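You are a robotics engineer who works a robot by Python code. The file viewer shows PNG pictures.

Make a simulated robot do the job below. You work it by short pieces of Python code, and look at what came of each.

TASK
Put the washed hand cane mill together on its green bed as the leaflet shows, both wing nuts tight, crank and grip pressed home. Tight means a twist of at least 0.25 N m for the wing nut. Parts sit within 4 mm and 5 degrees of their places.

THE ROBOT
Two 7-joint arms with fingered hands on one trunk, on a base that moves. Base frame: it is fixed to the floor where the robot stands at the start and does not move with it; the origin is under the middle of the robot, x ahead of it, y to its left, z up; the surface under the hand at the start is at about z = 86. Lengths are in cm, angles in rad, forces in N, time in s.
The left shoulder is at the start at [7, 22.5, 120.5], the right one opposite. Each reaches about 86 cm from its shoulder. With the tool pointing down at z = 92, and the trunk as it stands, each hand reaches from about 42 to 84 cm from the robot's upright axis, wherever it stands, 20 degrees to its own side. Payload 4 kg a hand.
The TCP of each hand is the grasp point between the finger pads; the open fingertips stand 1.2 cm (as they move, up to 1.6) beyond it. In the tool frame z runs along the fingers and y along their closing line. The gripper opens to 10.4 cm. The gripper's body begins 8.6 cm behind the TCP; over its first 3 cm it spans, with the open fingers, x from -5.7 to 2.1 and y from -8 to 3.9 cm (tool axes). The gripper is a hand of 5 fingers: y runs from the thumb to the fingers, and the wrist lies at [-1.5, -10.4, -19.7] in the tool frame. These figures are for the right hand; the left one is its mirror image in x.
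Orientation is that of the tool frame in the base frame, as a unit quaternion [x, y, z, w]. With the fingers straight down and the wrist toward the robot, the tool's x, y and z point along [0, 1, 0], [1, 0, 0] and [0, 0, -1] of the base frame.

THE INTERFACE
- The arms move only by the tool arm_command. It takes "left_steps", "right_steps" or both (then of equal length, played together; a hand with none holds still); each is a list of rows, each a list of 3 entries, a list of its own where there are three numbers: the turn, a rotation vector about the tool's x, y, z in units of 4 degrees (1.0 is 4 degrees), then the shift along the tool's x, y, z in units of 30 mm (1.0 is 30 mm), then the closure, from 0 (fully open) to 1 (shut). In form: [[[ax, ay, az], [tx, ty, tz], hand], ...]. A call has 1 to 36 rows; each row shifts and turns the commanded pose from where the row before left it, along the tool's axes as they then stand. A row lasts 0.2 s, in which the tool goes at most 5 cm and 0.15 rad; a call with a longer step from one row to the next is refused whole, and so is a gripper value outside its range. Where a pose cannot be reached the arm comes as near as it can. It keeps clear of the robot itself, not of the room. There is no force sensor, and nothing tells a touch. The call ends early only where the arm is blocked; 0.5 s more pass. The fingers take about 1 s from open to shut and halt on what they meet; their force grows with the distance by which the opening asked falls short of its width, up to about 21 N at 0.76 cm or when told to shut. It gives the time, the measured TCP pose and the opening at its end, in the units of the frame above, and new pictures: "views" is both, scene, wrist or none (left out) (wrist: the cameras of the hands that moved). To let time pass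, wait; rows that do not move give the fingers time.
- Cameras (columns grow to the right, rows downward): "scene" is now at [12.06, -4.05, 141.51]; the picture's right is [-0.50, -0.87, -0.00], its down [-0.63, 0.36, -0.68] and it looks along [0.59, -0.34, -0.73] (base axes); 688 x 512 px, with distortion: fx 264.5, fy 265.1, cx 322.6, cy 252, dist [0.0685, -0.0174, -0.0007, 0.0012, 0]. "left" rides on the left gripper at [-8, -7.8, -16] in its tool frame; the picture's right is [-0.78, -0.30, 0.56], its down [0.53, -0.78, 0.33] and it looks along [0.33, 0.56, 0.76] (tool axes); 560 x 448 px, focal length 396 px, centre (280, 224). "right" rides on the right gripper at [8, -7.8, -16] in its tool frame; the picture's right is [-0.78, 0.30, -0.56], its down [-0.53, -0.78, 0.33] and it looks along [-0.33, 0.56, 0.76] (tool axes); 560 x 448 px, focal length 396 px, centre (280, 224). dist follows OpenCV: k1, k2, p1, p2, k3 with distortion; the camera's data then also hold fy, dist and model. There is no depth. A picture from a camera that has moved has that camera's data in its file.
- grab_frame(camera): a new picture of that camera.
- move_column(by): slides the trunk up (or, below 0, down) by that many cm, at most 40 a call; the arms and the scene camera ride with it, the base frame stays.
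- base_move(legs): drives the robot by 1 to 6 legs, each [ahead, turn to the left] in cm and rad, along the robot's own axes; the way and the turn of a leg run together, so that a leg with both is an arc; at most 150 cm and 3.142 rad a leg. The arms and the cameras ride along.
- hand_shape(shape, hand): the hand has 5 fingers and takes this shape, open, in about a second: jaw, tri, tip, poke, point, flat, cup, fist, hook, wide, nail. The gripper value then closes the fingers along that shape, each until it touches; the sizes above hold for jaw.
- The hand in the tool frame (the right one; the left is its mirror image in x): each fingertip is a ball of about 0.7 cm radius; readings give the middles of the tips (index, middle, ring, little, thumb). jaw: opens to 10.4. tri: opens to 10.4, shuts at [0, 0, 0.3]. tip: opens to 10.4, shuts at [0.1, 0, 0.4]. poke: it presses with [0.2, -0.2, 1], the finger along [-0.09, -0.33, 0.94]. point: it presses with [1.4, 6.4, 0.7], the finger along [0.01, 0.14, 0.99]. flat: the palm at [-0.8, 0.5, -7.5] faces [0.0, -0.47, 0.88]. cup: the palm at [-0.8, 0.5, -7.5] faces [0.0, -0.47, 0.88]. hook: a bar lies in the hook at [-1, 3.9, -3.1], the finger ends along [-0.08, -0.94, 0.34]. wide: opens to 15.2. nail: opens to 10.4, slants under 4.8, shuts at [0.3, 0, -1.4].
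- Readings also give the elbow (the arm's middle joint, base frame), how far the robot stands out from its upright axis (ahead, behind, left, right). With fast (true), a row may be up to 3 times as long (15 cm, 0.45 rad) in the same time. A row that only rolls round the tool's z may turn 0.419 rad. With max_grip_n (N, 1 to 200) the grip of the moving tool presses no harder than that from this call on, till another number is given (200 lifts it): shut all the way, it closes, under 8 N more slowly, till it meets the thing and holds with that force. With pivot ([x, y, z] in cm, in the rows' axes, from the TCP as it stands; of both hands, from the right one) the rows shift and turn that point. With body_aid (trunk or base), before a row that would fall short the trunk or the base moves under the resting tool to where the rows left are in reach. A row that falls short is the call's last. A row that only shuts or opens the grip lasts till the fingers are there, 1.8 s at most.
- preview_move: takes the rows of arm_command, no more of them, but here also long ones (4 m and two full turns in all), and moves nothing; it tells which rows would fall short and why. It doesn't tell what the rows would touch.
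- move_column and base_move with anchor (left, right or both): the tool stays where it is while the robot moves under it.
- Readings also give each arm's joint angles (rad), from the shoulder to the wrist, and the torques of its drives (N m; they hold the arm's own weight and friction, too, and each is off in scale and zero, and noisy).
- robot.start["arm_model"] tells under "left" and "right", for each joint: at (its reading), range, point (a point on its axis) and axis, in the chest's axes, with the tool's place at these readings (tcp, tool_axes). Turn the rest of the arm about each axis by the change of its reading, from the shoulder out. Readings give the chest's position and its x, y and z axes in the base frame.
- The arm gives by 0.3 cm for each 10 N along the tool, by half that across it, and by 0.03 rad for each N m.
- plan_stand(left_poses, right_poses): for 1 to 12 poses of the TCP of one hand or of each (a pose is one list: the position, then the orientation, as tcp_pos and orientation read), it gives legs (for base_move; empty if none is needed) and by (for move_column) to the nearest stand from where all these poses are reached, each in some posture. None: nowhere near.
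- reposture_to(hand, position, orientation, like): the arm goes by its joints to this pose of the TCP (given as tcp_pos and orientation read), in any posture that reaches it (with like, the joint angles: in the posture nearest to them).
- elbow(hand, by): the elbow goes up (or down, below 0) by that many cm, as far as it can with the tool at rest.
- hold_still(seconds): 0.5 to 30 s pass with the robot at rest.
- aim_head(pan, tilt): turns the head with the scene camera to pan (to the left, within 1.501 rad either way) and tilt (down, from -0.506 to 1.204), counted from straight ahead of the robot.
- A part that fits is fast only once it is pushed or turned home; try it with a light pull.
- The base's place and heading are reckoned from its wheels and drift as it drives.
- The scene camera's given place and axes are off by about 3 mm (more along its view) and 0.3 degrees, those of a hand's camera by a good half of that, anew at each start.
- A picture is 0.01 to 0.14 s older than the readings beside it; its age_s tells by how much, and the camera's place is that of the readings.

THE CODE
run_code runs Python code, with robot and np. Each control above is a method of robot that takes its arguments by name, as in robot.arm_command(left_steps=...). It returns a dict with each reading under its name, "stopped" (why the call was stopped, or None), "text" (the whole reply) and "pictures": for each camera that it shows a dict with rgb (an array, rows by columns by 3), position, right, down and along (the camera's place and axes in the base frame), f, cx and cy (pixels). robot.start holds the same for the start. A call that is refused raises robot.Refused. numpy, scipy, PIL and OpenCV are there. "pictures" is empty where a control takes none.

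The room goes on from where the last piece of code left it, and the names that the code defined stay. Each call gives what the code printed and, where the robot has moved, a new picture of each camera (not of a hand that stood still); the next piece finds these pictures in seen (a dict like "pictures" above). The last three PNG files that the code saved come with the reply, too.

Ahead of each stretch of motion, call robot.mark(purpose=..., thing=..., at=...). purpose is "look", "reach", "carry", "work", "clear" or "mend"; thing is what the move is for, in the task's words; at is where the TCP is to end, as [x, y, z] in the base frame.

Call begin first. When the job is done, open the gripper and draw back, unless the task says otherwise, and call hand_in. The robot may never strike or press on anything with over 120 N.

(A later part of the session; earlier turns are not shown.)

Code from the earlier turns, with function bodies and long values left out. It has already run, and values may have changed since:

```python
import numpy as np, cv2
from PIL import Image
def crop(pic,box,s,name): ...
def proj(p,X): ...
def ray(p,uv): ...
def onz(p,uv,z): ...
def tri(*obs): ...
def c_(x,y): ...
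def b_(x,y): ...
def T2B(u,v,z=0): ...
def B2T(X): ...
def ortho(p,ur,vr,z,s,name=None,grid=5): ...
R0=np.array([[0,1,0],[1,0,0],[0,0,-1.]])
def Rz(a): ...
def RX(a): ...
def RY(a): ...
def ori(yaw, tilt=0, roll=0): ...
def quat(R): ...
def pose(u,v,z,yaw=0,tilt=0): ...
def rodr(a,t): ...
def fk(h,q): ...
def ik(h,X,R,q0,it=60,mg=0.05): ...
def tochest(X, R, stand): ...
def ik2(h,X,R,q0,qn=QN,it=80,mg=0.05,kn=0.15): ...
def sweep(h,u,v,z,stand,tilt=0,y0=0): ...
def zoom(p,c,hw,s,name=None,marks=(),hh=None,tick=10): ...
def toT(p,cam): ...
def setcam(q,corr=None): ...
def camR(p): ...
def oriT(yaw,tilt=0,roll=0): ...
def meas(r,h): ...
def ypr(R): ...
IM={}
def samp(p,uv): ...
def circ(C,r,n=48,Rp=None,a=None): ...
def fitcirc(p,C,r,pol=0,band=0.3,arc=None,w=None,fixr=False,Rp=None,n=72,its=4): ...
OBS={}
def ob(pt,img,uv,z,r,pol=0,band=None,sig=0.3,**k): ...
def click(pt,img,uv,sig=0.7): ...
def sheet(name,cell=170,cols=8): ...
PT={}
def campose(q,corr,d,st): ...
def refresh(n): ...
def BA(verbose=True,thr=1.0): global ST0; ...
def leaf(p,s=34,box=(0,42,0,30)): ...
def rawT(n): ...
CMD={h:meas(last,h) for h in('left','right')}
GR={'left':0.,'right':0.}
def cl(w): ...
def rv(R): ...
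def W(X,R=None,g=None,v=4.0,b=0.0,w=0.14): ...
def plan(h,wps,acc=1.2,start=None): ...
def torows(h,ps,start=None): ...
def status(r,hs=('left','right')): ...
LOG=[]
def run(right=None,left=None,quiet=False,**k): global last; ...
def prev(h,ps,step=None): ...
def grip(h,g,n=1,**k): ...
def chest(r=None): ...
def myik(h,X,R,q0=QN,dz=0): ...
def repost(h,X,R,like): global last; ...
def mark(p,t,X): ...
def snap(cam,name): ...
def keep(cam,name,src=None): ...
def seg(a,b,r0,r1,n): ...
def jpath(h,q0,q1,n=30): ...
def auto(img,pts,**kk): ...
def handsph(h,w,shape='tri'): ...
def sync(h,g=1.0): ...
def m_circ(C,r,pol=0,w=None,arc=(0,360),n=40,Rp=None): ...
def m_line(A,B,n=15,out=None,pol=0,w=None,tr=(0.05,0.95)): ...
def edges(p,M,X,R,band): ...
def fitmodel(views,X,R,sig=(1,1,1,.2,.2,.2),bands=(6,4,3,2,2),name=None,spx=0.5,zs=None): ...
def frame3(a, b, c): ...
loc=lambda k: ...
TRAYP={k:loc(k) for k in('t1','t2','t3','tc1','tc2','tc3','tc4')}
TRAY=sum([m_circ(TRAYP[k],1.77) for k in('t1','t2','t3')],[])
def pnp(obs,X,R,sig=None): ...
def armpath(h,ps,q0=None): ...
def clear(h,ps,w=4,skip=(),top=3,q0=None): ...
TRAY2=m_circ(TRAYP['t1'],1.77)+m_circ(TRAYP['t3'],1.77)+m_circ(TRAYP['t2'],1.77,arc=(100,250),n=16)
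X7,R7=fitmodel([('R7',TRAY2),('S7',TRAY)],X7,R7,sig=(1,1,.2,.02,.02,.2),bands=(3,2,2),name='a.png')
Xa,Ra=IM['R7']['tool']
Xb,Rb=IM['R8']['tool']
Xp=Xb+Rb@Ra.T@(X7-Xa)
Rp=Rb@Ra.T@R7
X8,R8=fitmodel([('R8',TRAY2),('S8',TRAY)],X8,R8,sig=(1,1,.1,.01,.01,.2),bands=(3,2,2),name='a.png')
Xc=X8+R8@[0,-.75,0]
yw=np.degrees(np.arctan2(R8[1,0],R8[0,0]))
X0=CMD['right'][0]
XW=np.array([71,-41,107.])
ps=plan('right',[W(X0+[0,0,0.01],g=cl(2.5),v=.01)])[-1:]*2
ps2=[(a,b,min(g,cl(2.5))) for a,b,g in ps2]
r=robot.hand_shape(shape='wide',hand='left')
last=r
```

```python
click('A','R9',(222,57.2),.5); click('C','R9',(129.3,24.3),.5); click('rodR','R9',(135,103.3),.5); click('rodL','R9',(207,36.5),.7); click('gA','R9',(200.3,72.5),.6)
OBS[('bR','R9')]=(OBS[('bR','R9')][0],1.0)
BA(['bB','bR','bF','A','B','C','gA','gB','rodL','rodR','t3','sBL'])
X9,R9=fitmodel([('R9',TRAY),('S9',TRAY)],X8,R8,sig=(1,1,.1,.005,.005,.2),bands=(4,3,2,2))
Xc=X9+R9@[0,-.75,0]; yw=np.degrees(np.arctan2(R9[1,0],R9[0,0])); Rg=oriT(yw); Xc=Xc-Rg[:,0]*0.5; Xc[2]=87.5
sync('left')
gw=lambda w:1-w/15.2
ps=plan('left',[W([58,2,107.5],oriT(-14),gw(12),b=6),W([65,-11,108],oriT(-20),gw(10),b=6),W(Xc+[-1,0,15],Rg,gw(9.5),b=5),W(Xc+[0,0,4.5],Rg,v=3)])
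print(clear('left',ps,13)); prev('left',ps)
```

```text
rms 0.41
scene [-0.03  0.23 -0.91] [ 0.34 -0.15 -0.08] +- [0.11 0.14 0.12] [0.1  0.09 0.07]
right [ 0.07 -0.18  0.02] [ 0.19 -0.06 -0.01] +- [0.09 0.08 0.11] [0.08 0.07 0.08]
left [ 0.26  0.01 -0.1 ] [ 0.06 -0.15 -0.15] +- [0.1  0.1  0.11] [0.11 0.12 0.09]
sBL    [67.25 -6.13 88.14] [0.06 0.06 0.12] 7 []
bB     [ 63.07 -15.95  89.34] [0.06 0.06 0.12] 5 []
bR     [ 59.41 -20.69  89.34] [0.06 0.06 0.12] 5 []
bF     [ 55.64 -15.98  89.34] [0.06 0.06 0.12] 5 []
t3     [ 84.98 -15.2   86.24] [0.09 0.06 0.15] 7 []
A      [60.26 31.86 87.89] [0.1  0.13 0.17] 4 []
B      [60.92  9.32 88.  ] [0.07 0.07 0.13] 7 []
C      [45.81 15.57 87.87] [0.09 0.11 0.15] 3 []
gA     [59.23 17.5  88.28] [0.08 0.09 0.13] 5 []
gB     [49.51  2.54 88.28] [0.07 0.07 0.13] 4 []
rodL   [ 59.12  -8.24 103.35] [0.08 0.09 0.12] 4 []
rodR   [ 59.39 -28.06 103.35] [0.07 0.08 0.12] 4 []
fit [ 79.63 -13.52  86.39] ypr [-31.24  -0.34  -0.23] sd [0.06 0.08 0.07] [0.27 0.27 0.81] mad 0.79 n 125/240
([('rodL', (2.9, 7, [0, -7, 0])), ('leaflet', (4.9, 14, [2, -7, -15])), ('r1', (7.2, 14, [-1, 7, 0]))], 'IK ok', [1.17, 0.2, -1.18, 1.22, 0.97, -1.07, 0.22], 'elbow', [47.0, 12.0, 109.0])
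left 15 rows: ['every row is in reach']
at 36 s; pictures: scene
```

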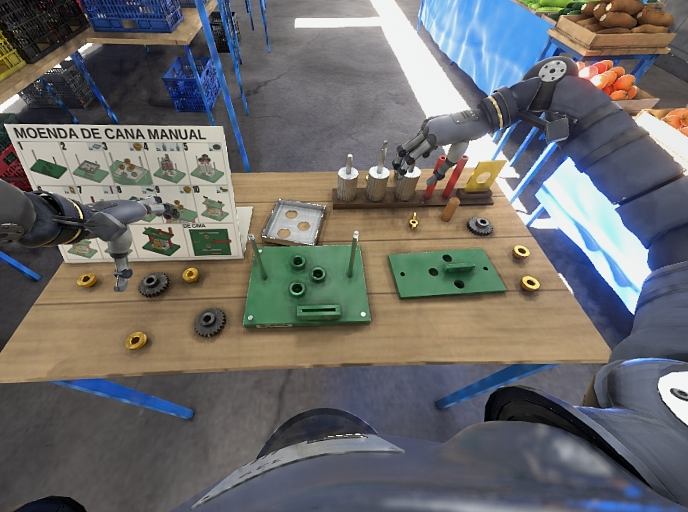

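```python
X9,R9=pnp([('R9',TRAYP[k],uv) for k,uv in [('t1',(228,224)),('t3',(235,260)),('t2',(267,260)),('tc4',(181,229))]],X8,R8,sig=[3,3,.05,.003,.003,1])
X9,R9=fitmodel([('R9',TRAY),('S9',TRAY)],X9,R9,sig=(1,1,.1,.005,.005,.2),bands=(3,2,2),name='a.png')
for k in TRAYP: print(k,X9+R9@TRAYP[k])
Xc=X9+R9@[0,-.75,0]; yw=np.degrees(np.arctan2(R9[1,0],R9[0,0])); Rg=oriT(yw); Xc=Xc-Rg[:,0]*0.5; Xc[2]=87.5
ps=plan('left',[W([58,2,107.5],oriT(-14),gw(12),b=6),W([65,-11,108],oriT(-20),gw(10),b=6),W(Xc+[-1,0,15],Rg,gw(9.5),b=5),W(Xc+[0,0,4.5],Rg,v=3)])
print(clear('left',ps,13)); print(clear('left',ps+[(Xc,Rg,0)],13))
```

```text
pnp res 0.57
fit [ 77.94 -13.88  86.22] ypr [-13.64  -0.46  -0.24] sd [0.03 0.04 0.04] [0.26 0.25 0.42] mad 0.26 n 236/240
t1 [ 74.73 -11.49  86.18]
t2 [ 81.9  -13.23  86.24]
t3 [ 77.2  -16.92  86.23]
tc1 [72.2  -6.05 88.05]
tc2 [86.64 -9.32 88.17]
tc3 [ 83.31 -23.24  88.23]
tc4 [ 68.93 -19.72  88.11]
([('rodL', (2.6, 7, [0, -7, 0])), ('leaflet', (6.9, 14, [4, -4, -12])), ('r1', (8.6, 14, [-1, 7, 0]))], 'IK ok', [1.17, 0.2, -1.24, 1.34, 0.73, -1.19, 0.69], 'elbow', [47.0, 11.0, 108.0])
([('rodL', (0.7, 15, 'arm')), ('leaflet', (6.8, 15, [2, -6, -13])), ('rodR', (7.5, 15, [-8, -8, -17]))], 'IK ok', [1.11, 0.19, -1.27, 1.29, 0.68, -1.1, 0.69], 'elbow', [46.0, 11.0, 107.0])
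at 36 s; pictures: a.png
```

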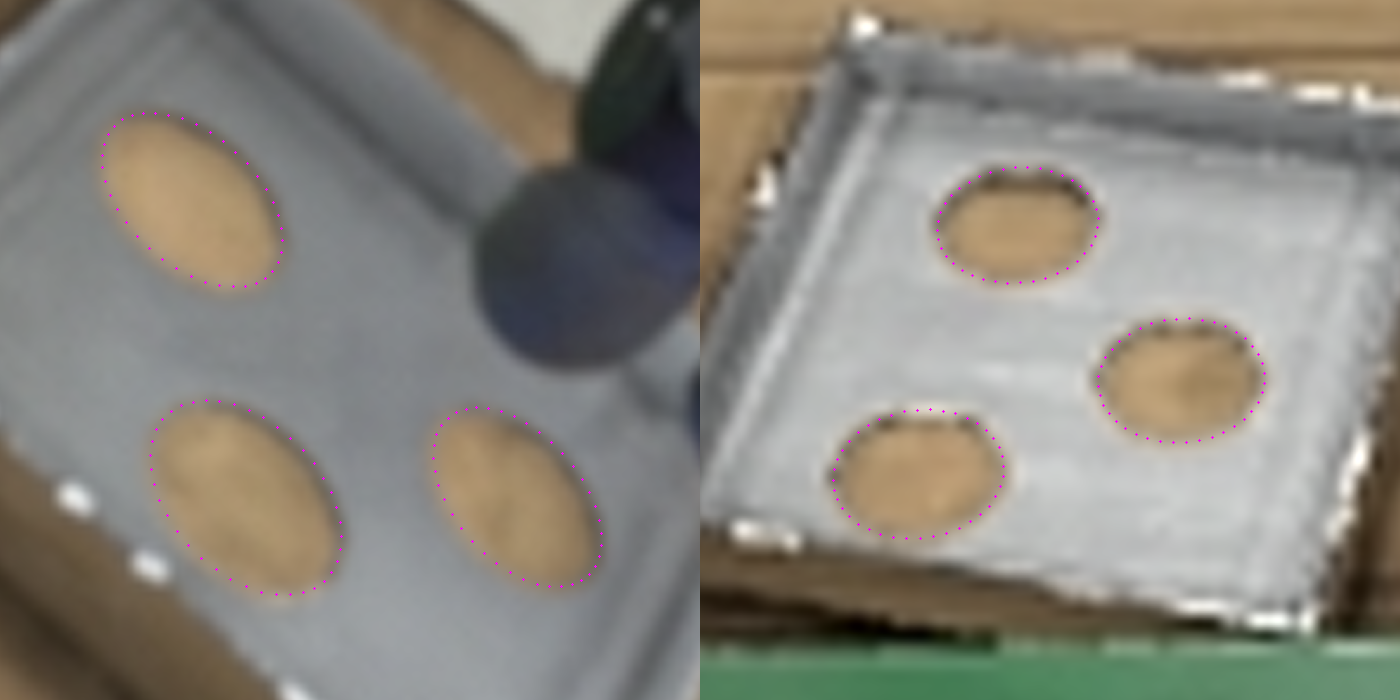

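```python
mark('reach','tray',Xc); r=run(left=ps); print(r['left_fingertips'],B2T(r['left_elbow']))
```

```text
left X [ 77.76 -15.07  92.03] ypr [-13.85   0.05  -0.15] err [0.11 0.02 0.03] [-0.16 -0.01 -0.21] w 9.52 q [ 1.17  0.2  -1.23  1.35  0.74 -1.19  0.68]
t 40.2 chest [ 14.52 -21.79 120.57] stopped None
[[-0.57, 5.21, 0.53], [1.17, 5.41, 0.37], [2.7, 5.5, -0.01], [4.27, 5.41, -1.81], [-0.04, -5.51, 0.26]] [ 46.88  11.62 108.18]
at 40 s; pictures: scene, left
```

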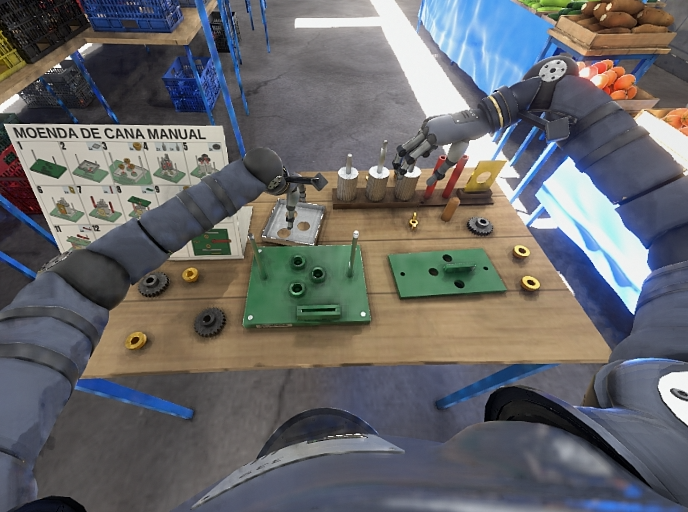

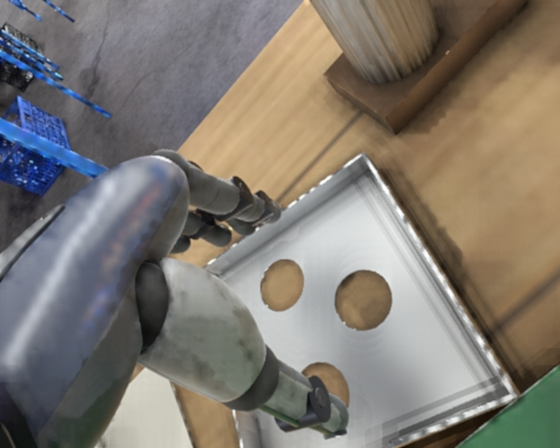

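```python
keep('left','L10'); snap('right','R10'); keep('scene','S10')
TRAY3=m_circ(TRAYP['t2'],1.77)+m_circ(TRAYP['t3'],1.77)
X10,R10=fitmodel([('L10',TRAY3)],X9,R9,sig=(1,1,.02,.002,.002,.2),bands=(5,3,2,2))
X10,R10=fitmodel([('L10',TRAY3),('R9',TRAY)],X9,R9,sig=(1,1,.3,.002,.002,.2),bands=(5,3,2,2))
A=armpath('left',[meas(last,'left')])[0]
T=[]
for n in('R10','S10'):
    im=IM[n]['rgb'].copy()
    for s_ in seg(A[2],A[3],5.5,4.2,7):
        c=np.array(s_[:3]); d=c-IM[n]['position']; d/=np.linalg.norm(d); a=np.cross(d,[0,0,1]); a/=np.linalg.norm(a); Rp=np.c_[a,np.cross(d,a),d]
        for x,y in proj(IM[n],circ(c,s_[3],40,Rp)): cv2.circle(im,(int(x),int(y)),0,(255,0,255),-1)
    T.append(cv2.resize(im[:350,:400],None,fx=1.8,fy=1.8))
Image.fromarray(np.hstack(T)).save('a.png')
```

```text
fit [ 77.98 -13.97  86.21] ypr [-13.64  -0.43  -0.28] sd [0.02 0.01 0.02] [0.11 0.11 0.24] mad 0.31 n 80/80
fit [ 77.96 -13.97  86.23] ypr [-13.62  -0.45  -0.29] sd [0.02 0.02 0.03] [0.11 0.11 0.21] mad 0.39 n 200/200
at 40 s; pictures: a.png
```

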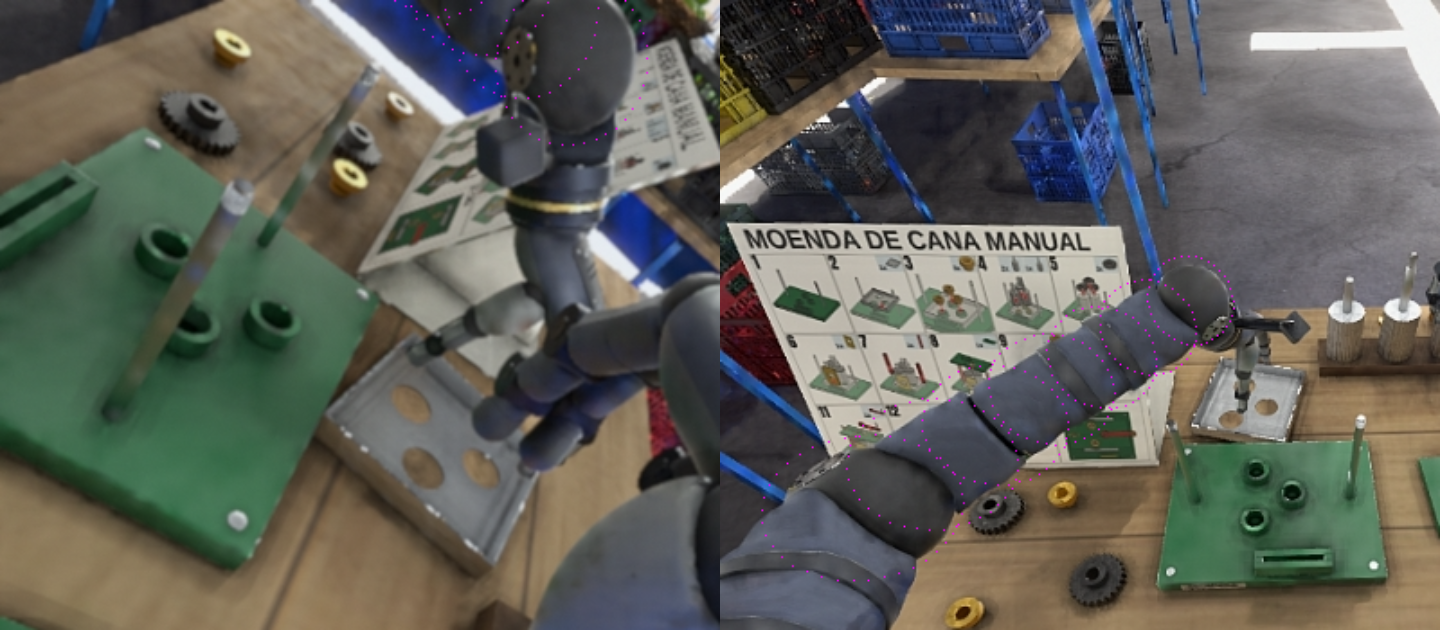

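```python
sync('left',0.8)
Xc=X10+R10@[0,-.75,0]-Rg[:,0]*0.5; Xc[2]=87.35
r=run(left=plan('left',[W(Xc+[0,0,1.5],Rg,gw(10.5),v=1.5),W(Xc,Rg,v=0.7)])); print(r['left_fingertips'])
r=run(left=[(Xc,Rg,gw(w)) for w in(11.3,12,12.6,13,13)]); print(r['left_fingertips'])
```

```text
left X [ 77.47 -15.22  87.5 ] ypr [-13.85  -0.05  -0.1 ] err [-0.2  -0.04  0.15] [-0.09  0.07 -0.21] w 10.47 q [ 1.11  0.19 -1.28  1.29  0.69 -1.1   0.69]
t 41.7 chest [ 14.51 -21.81 120.65] stopped None
[[-0.52, 5.84, 0.29], [1.16, 5.94, 0.37], [2.78, 6.1, 0.08], [4.3, 5.73, -2.03], [-0.01, -6.03, 0.14]]
left X [ 77.5  -15.19  87.52] ypr [-13.85   0.21  -0.1 ] err [-0.17 -0.    0.17] [-0.15 -0.18 -0.21] w 12.63 q [ 1.11  0.19 -1.28  1.29  0.68 -1.1   0.69]
t 43.8 chest [ 14.5  -21.79 120.65] stopped None
[[-0.65, 6.25, -0.11], [1.11, 6.74, -0.34], [2.82, 7.1, -0.7], [4.24, 6.57, -2.64], [0.04, -5.97, -0.01]]
at 44 s; pictures: scene, left
```

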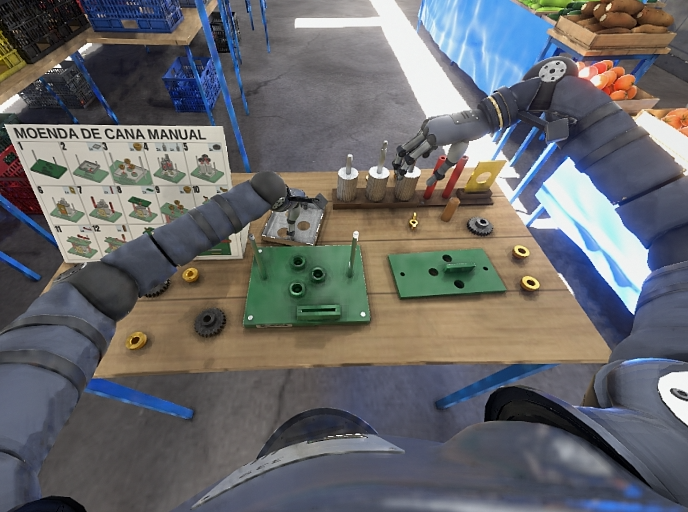

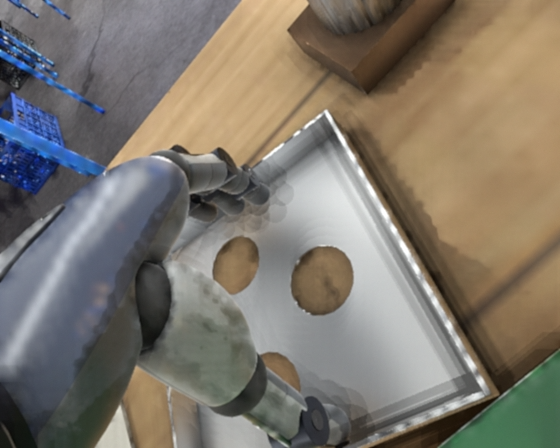

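```python
keep('left','L11'); snap('right','R11'); keep('scene','S11')
X11,R11=pnp([('L11',TRAYP[k],uv) for k,uv in [('t2',(236,265)),('t3',(322,280)),('tc3',(326,111)),('tc4',(497,394))]],X10,R10,sig=[3,3,.1,.02,.02,1])
X11,R11=fitmodel([('L11',TRAY3),('R11',TRAY)],X11,R11,sig=(1,1,.3,.05,.05,.2),bands=(4,3,2,2),name='a.png')
Xb,Rb=meas(last,'left')
for f in last['left_fingertips']: print(R11.T@(Xb+Rb@np.array(f)-X11))
for k in TRAYP: print(k,X11+R11@TRAYP[k])
zoom(IM['R11'],(230,230),90,6,'b.png')
```

```text
pnp res 2.01
fit [ 78.18 -13.91  86.3 ] ypr [-14.17   0.02  -0.34] sd [0.02 0.02 0.03] [0.42 0.29 0.22] mad 0.27 n 191/200
[ 5.9  -2.03  1.34]
[ 6.38 -0.27  1.58]
[6.73 1.44 1.95]
[6.18 2.85 3.89]
[-6.32 -1.41  1.2 ]
t1 [ 74.99 -11.49  86.29]
t2 [ 82.14 -13.3   86.29]
t3 [ 77.41 -16.94  86.32]
tc1 [72.53 -6.03 88.19]
tc2 [86.94 -9.43 88.18]
tc3 [ 83.48 -23.32  88.27]
tc4 [ 69.14 -19.67  88.28]
at 44 s; pictures: a.png, b.png
```

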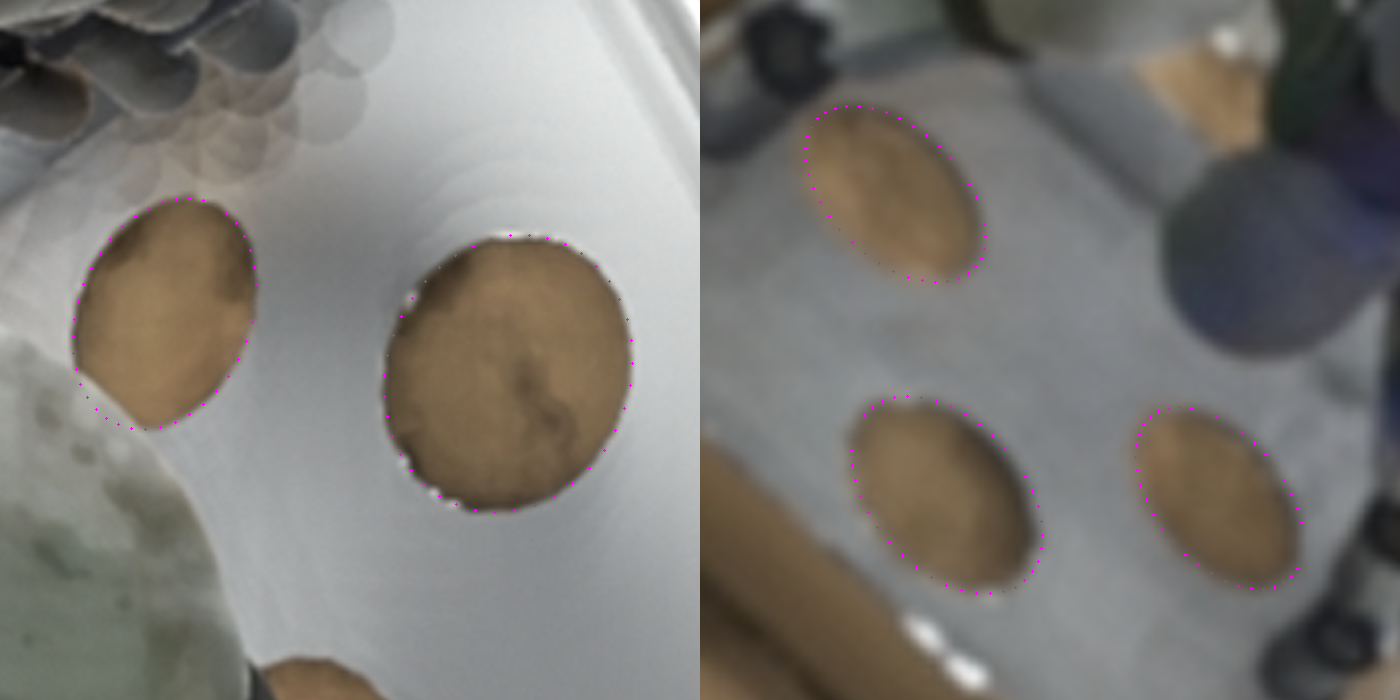

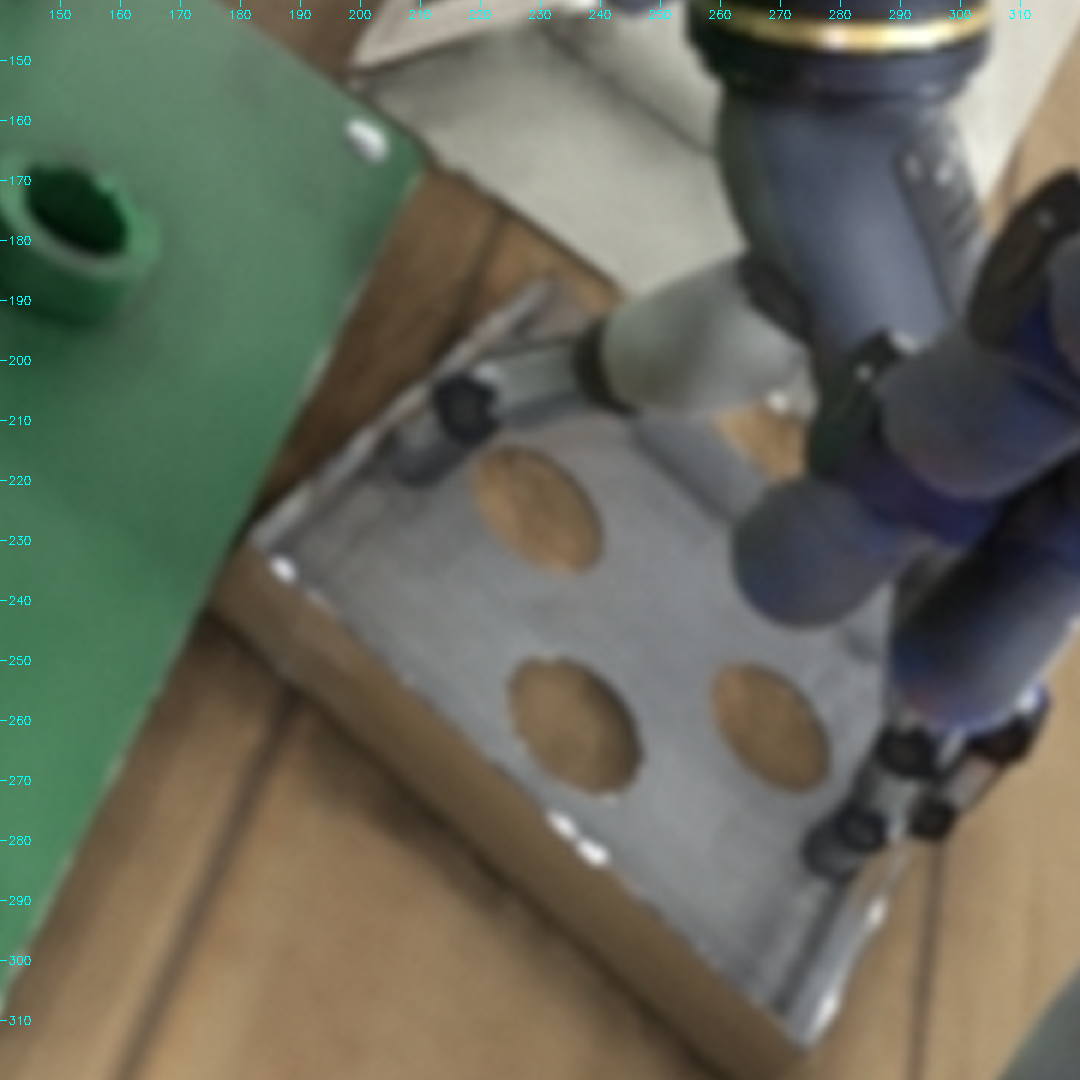

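```python
r=run(left=[(Xc+[0,0,-.25],Rg,gw(13)),(Xc+[0,0,-.5],Rg,gw(13.3)),(Xc+[0,0,-.55],Rg,gw(13.7)),(Xc+[0,0,-.55],Rg,gw(13.7))]); print(r['left_fingertips'])
mark('carry','tray',(59.4,-18.8,89))
r=run(left=plan('left',[W(Xc+[0,0,2],v=0.6)])); print(r['left_fingertips'])
```

```text
left X [ 77.66 -15.1   87.27] ypr [-13.7    0.92   0.32] err [-0.01  0.08  0.47] [ 0.09 -0.97 -0.05] w 13.23 q [ 1.1   0.19 -1.28  1.3   0.66 -1.09  0.71]
t 45.2 chest [ 14.43 -21.62 120.6 ] stopped None
[[-0.55, 7.15, -0.58], [1.09, 7.11, -0.51], [2.74, 7.26, -0.89], [4.3, 6.93, -2.92], [0.13, -6.11, -0.01]]
left X [ 77.5  -15.14  89.39] ypr [-13.7    0.1    0.21] err [-0.17  0.04  0.04] [ 0.18 -0.15 -0.05] w 13.94 q [ 1.13  0.19 -1.26  1.32  0.7  -1.15  0.69]
t 47.4 chest [ 14.56 -21.7  120.61] stopped None
[[-0.64, 7.49, -0.78], [1.17, 7.48, -0.64], [2.71, 7.69, -1.17], [4.43, 7.13, -2.95], [0.02, -7.71, -0.84]]
at 47 s; pictures: scene, left
```

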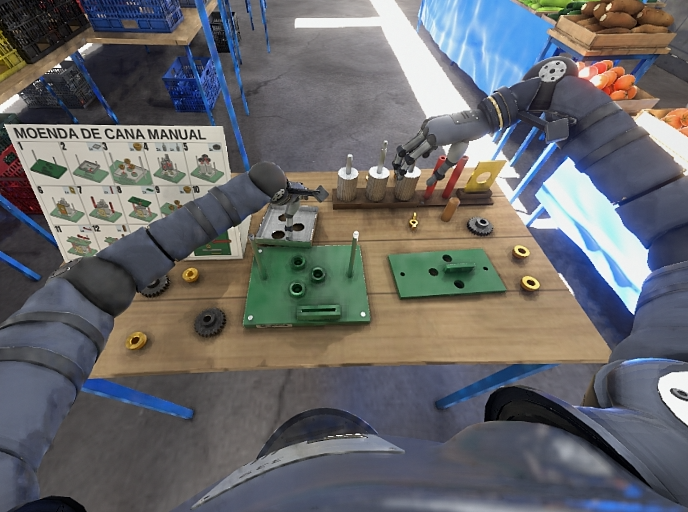

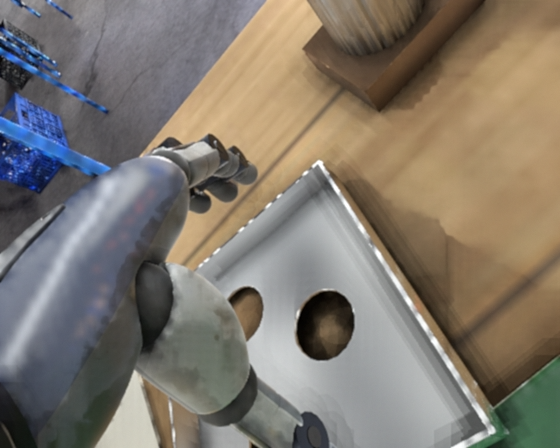

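```python
keep('left','L12'); snap('right','R12'); keep('scene','S12')
zoom(IM['R12'],(215,225),100,6,'b.png'); zoom(IM['S12'],(288,225),45,12,'c.png')
X12,R12=pnp([('L12',TRAYP[k],uv) for k,uv in [('t3',(325,324)),('tc3',(319,161)),('tc4',(497,434))]],X11,R11,sig=[3,3,3,.3,.3,1])
X12,R12=fitmodel([('L12',m_circ(TRAYP['t3'],1.77)),('R12',TRAY)],X12,R12,sig=(1,1,1,.1,.1,.2),bands=(6,4,3,2,2),name='a.png')
Xb,Rb=meas(last,'left')
for f in last['left_fingertips']: print(R12.T@(Xb+Rb@np.array(f)-X12))
for k in TRAYP: print(k,X12+R12@TRAYP[k],(X12+R12@(TRAYP[k]*[1,1,0]+[0,0,-.2])))
```

```text
pnp res 0.83
fit [ 76.26 -12.31  87.17] ypr [-7.98  9.65 -3.2 ] sd [0.03 0.03 0.04] [0.54 0.51 0.58] mad 0.41 n 147/160
[ 8.37 -4.27  4.24]
[ 8.56 -2.46  4.24]
[ 8.83 -0.99  4.91]
[8.15 0.68 6.7 ]
[-6.48 -1.96  1.88]
t1 [ 72.87 -10.25  87.7 ] [ 72.83 -10.26  87.51]
t2 [ 80.07 -11.26  86.47] [ 80.03 -11.27  86.27]
t3 [ 75.86 -15.41  87.35] [ 75.82 -15.41  87.15]
tc1 [70.17 -5.05 89.97] [69.8  -5.12 87.88]
tc2 [84.65 -6.85 87.47] [84.28 -6.91 85.38]
tc3 [ 82.85 -21.02  88.25] [ 82.48 -21.09  86.16]
tc4 [ 68.4  -18.97  90.73] [ 68.03 -19.04  88.64]
at 47 s; pictures: b.png, c.png, a.png
```

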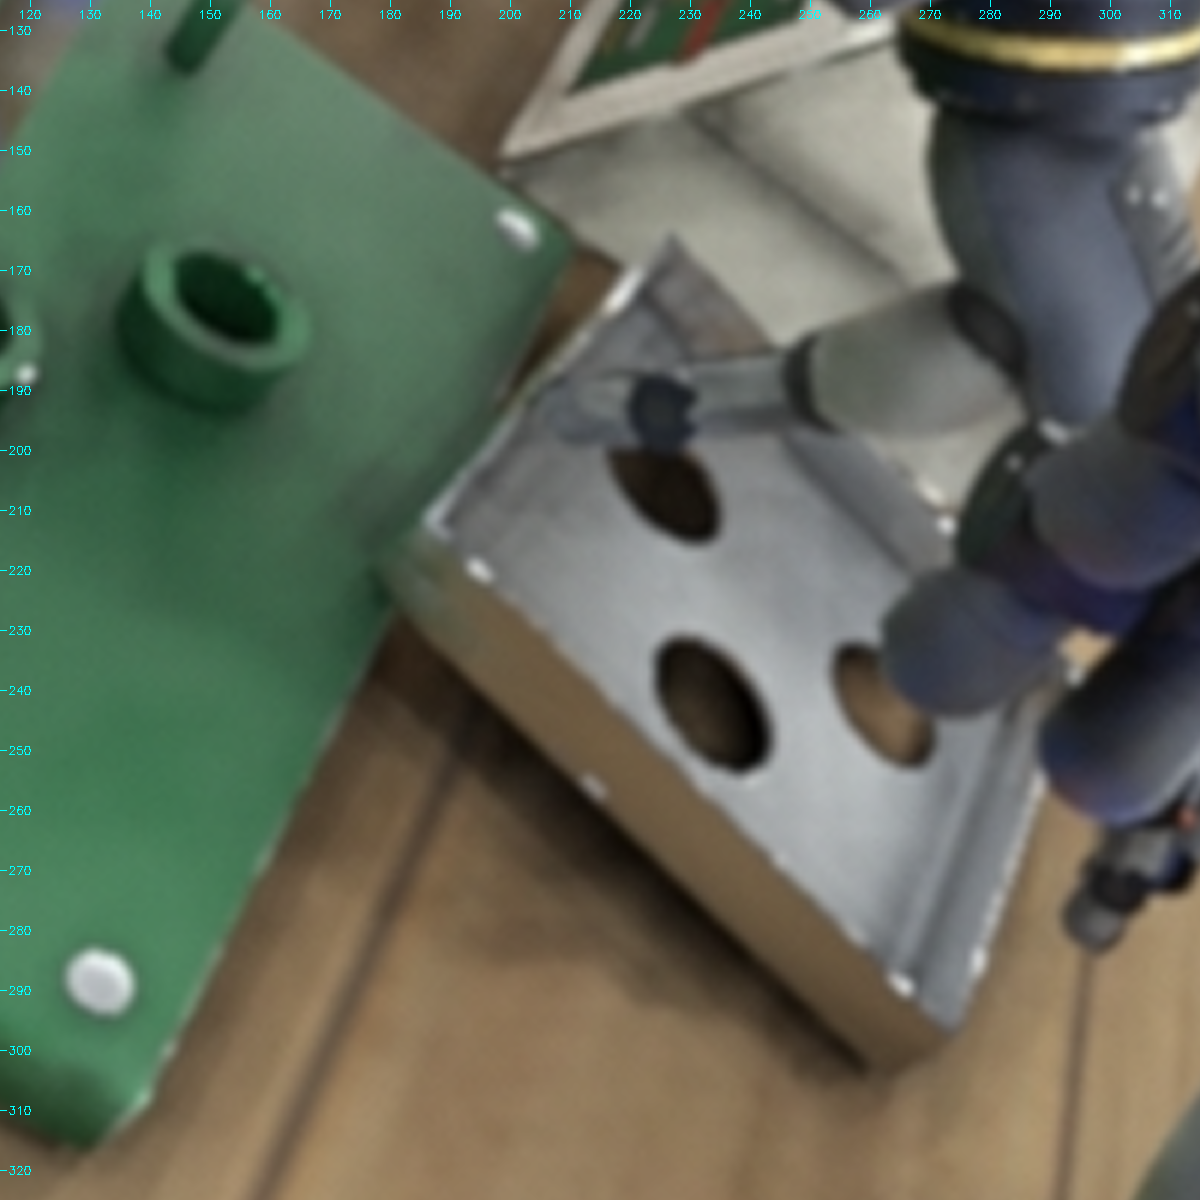

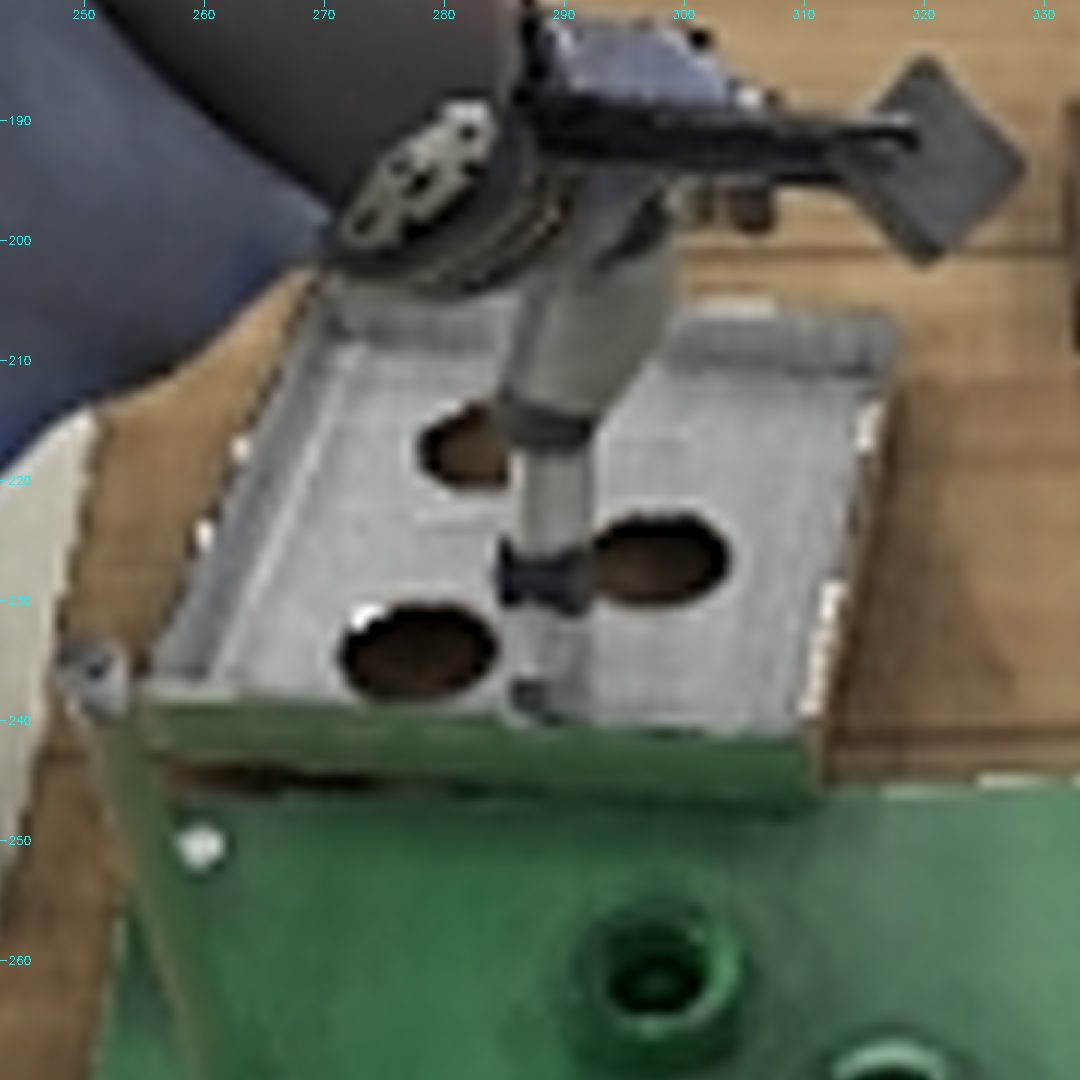

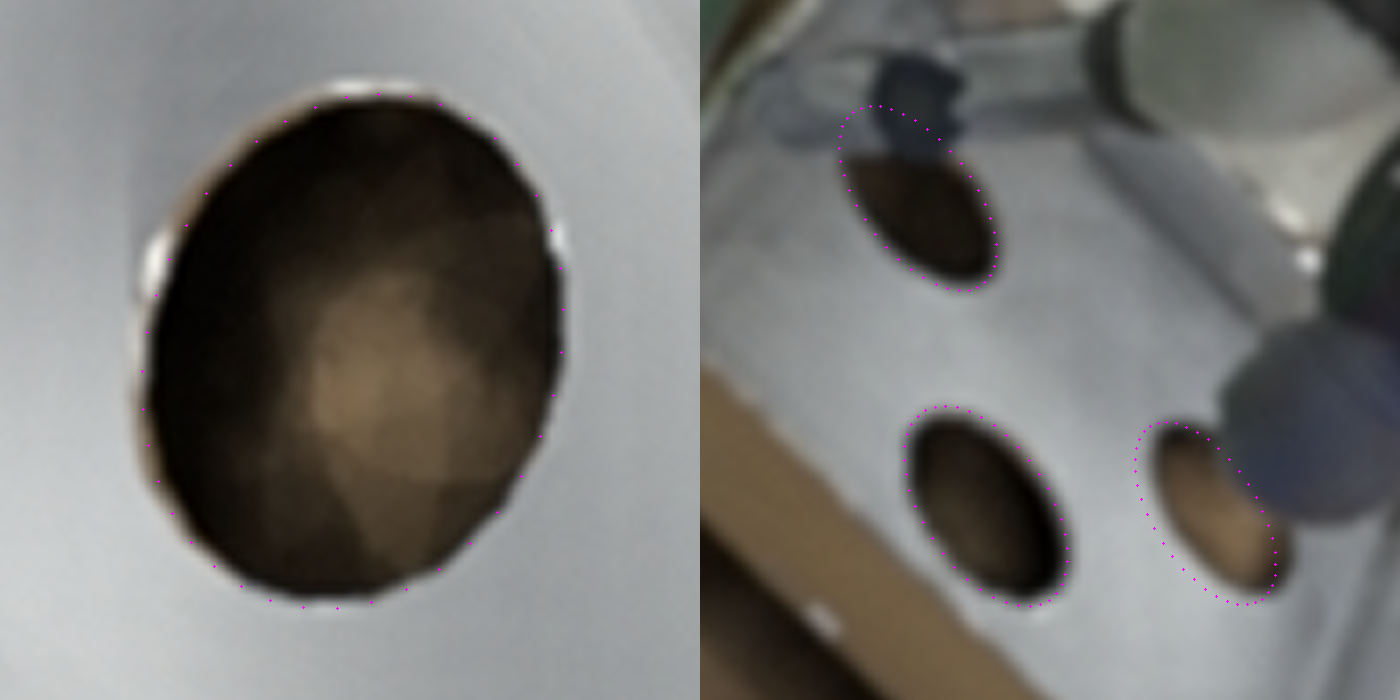

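```python
obs=[('L12',TRAYP[k],uv) for k,uv in [('t3',(325,324)),('tc3',(319,161)),('tc4',(497,434))]]+[('R12',TRAYP[k],uv) for k,uv in [('t3',(233.7,242)),('tc1',(227,163.5)),('tc3',(274.5,296.5)),('tc4',(185.5,212))]]+[('S12',TRAYP[k],uv) for k,uv in [('t3',(297.5,226.5)),('t1',(277.8,234.3)),('tc3',(317.5,206.5))]]
X12,R12=pnp(obs,X12,R12)
X12,R12=fitmodel([('L12',m_circ(TRAYP['t3'],1.75)+m_circ(TRAYP['t2'],1.75,arc=(200,330),n=14)),('R12',m_circ(TRAYP['t3'],1.75)+m_circ(TRAYP['t1'],1.75,arc=(-100,70),n=18)+m_circ(TRAYP['t2'],1.75,arc=(170,340),n=18)),('S12',TRAY)],X12,R12,sig=(1,1,1,.02,.02,.02),bands=(3,2,2),name='a.png')
for f in last['left_fingertips']: print(R12.T@(Xb+Rb@np.array(f)-X12))
for k in TRAYP: print(k,X12+R12@TRAYP[k],(X12+R12@(TRAYP[k]*[1,1,0]+[0,0,-.2])))
for r_ in LOG[-6:]: print(r_['clock'],r_.get('left_joint torques'))
```

```text
pnp res 2.13
fit [ 76.31 -12.32  87.3 ] ypr [-8.27  7.27 -1.59] sd [0.03 0.02 0.04] [0.48 0.42 0.26] mad 0.32 n 243/250
[ 8.54 -4.08  3.89]
[ 8.72 -2.27  3.82]
[ 9.   -0.78  4.44]
[8.38 0.93 6.21]
[-6.41 -1.93  2.07]
t1 [ 72.91 -10.25  87.72] [ 72.88 -10.25  87.52]
t2 [ 80.14 -11.3   86.79] [ 80.12 -11.3   86.59]
t3 [ 75.86 -15.42  87.38] [ 75.84 -15.42  87.18]
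tc1 [70.16 -5.07 89.97] [69.88 -5.09 87.86]
tc2 [84.72 -6.95 88.09] [84.45 -6.97 85.98]
tc3 [ 82.76 -21.12  88.48] [ 82.49 -21.14  86.37]
tc4 [ 68.23 -18.98  90.35] [ 67.96 -19.    88.24]
35.2 [7.68, 3.41, 8.85, 1.61, -0.28, 0.84, 0.06]
40.2 [12.96, -0.73, 9.07, 5.29, -0.23, 0.8, -0.03]
41.7 [12.62, -1.66, 8.76, 4.92, -0.19, 0.96, -0.04]
43.8 [12.76, -1.18, 8.94, 5.22, -0.21, 0.85, -0.04]
45.2 [10.72, -1.65, 6.0, 4.2, 0.04, 0.39, 0.1]
47.4 [12.41, -0.71, 8.54, 6.01, -0.35, 1.03, 0.11]
at 47 s; pictures: a.png
```

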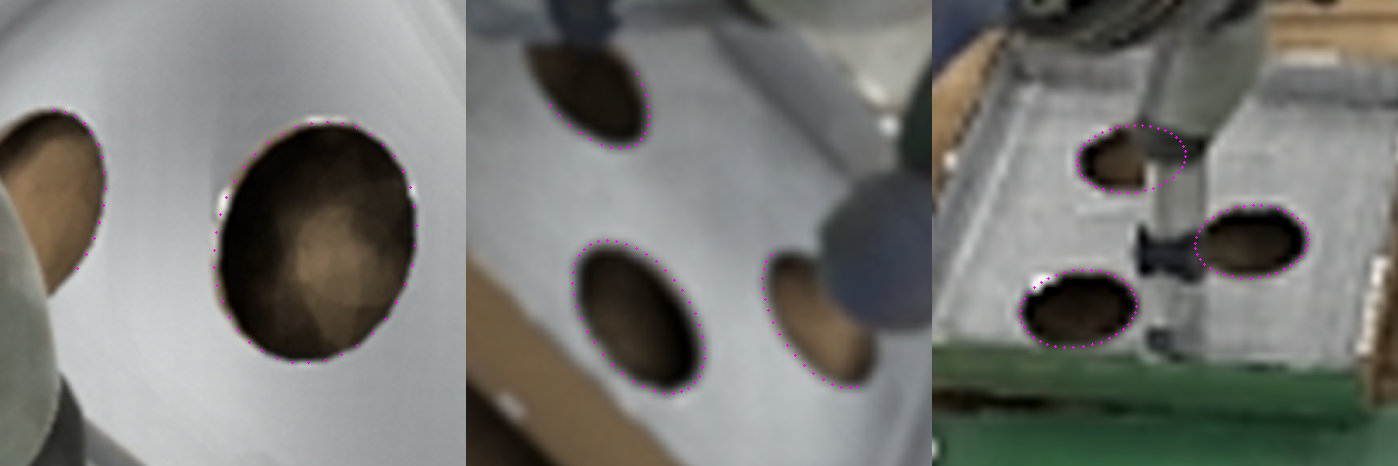

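```python
sync('left',0.5)
Rg=R12@R0; tp=lambda z:X12+R12@np.array([-.3,-1.25,z])
ps=plan('left',[W(tp(3.2),Rg,gw(9.9),v=1,w=0.06),W(tp(1.5),Rg,gw(9.9),v=0.7)])
ps=[(a,b,gw(9.9)) for a,b,g in ps]
ps2=[(tp(z),Rg,gw(w)) for w,z in[(10.6,1.35),(11.2,1.2),(11.7,1.05),(12.1,.92),(12.4,.85),(12.4,.85)]]
print(clear('left',ps+ps2,11))
mark('mend','tray',tp(.85)); grip('left',gw(9.9),quiet=True); r=run(left=ps); print(r['left_fingertips'],r['left_joint torques'])
r=run(left=ps2); print(r['left_fingertips'],r['left_joint torques'])
```

```text
([('rodL', (2.3, 10, 'arm')), ('leaflet', (5.4, 3, [4, -4, -12])), ('rodR', (8.4, 0, [-8, -8, -17]))], 'IK ok', [1.13, 0.2, -1.24, 1.29, 0.77, -1.25, 0.73], 'elbow', [46.0, 11.0, 107.0])
left X [ 76.07 -13.52  88.78] ypr [-8.41 -7.1  -1.74] err [ 0.04 -0.02 -0.08] [-0.17 -0.15 -0.13] w 9.62 q [ 1.13  0.2  -1.23  1.3   0.77 -1.26  0.73]
t 50.5 chest [ 14.57 -21.69 120.61] stopped None
[[-0.54, 5.36, 0.38], [1.13, 5.6, 0.36], [2.82, 5.75, 0.01], [4.31, 5.53, -1.79], [0.04, -5.68, 0.1]] [12.71, -0.95, 8.11, 5.58, -0.27, 0.77, 0.05]
left X [ 75.84 -13.48  88.32] ypr [-8.25 -7.3  -1.62] err [-0.11  0.03  0.11] [-0.03  0.03  0.02] w 10.95 q [ 1.12  0.2  -1.23  1.3   0.76 -1.25  0.73]
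t 52.3 chest [ 14.56 -21.71 120.61] stopped None
[[-0.57, 5.53, 0.11], [1.14, 6.25, -0.05], [2.72, 6.88, -0.45], [4.3, 6.71, -2.61], [0.02, -5.27, 0.09]] [12.12, -1.1, 7.78, 4.23, -0.27, 0.75, -0.06]
at 52 s; pictures: scene, left
```

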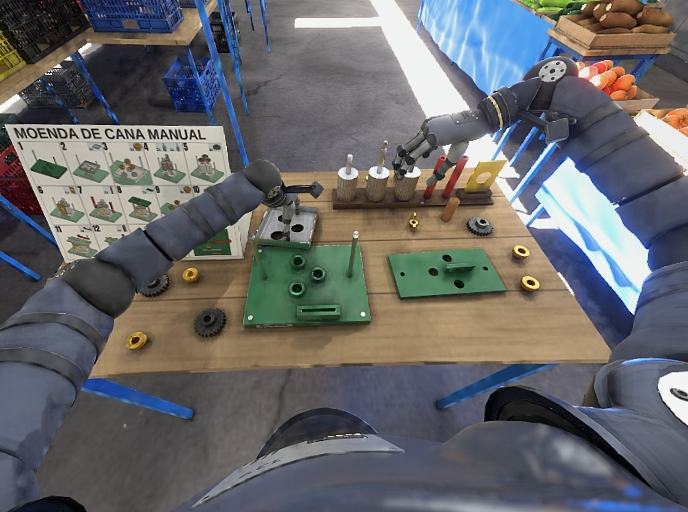

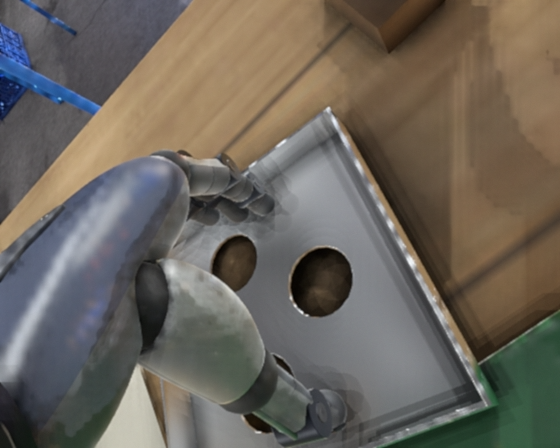

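```python
keep('left','L13'); snap('right','R13'); keep('scene','S13')
TV=lambda a,b,c:[(a,m_circ(TRAYP['t3'],1.75)+m_circ(TRAYP['t2'],1.75)),(b,m_circ(TRAYP['t3'],1.75)+m_circ(TRAYP['t1'],1.75,arc=(-100,70),n=18)+m_circ(TRAYP['t2'],1.75,arc=(170,340),n=18)),(c,TRAY)]
X13,R13=fitmodel(TV('L13','R13','S13'),X12,R12,sig=(1,1,1,.05,.05,.05),bands=(6,4,3,2,2))
Xb,Rb=meas(last,'left'); tips=Xb+np.array(last['left_fingertips'])@Rb.T
for f in tips: print(R13.T@(f-X13))
def ball(p,c,r,n=30):
    d=c-p['position']; d/=np.linalg.norm(d); a=np.cross(d,[0,0,1.]); a/=np.linalg.norm(a); return proj(p,circ(c,r,n,np.c_[a,np.cross(d,a),d]))
def inner(p,X,R): 
    c=[np.array([a*7.2,-.75+b*6.9,.08]) for a,b in((1,1),(1,-1),(-1,-1),(-1,1),(1,1))]
    return proj(p,X+np.vstack([np.linspace(c[i],c[i+1],60) for i in range(4)])@R.T)
p=IM['L13']; a=zoom(p,(250,190),65,5.4,marks=[ball(p,c,.7) for c in tips]+[inner(p,X13,R13)])[:700,:700]; b=zoom(p,(330,395),65,5.4,marks=[ball(p,c,.7) for c in tips]+[inner(p,X13,R13)])[:700,:700]
Image.fromarray(np.hstack([a,b])).save('a.png')
p=IM['R13']; zoom(p,(235,235),70,8,'b.png',marks=[ball(p,c,.7) for c in tips]+[inner(p,X13,R13)])
```

```text
fit [ 75.99 -12.14  87.29] ypr [-9.72  7.94 -2.12] sd [0.02 0.02 0.04] [0.47 0.35 0.23] mad 0.37 n 261/276
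[ 5.47 -1.81  0.93]
[ 6.15 -0.08  1.11]
[6.73 1.51 1.52]
[6.5  3.08 3.69]
[-5.34 -1.49  0.82]
at 52 s; pictures: a.png, b.png
```

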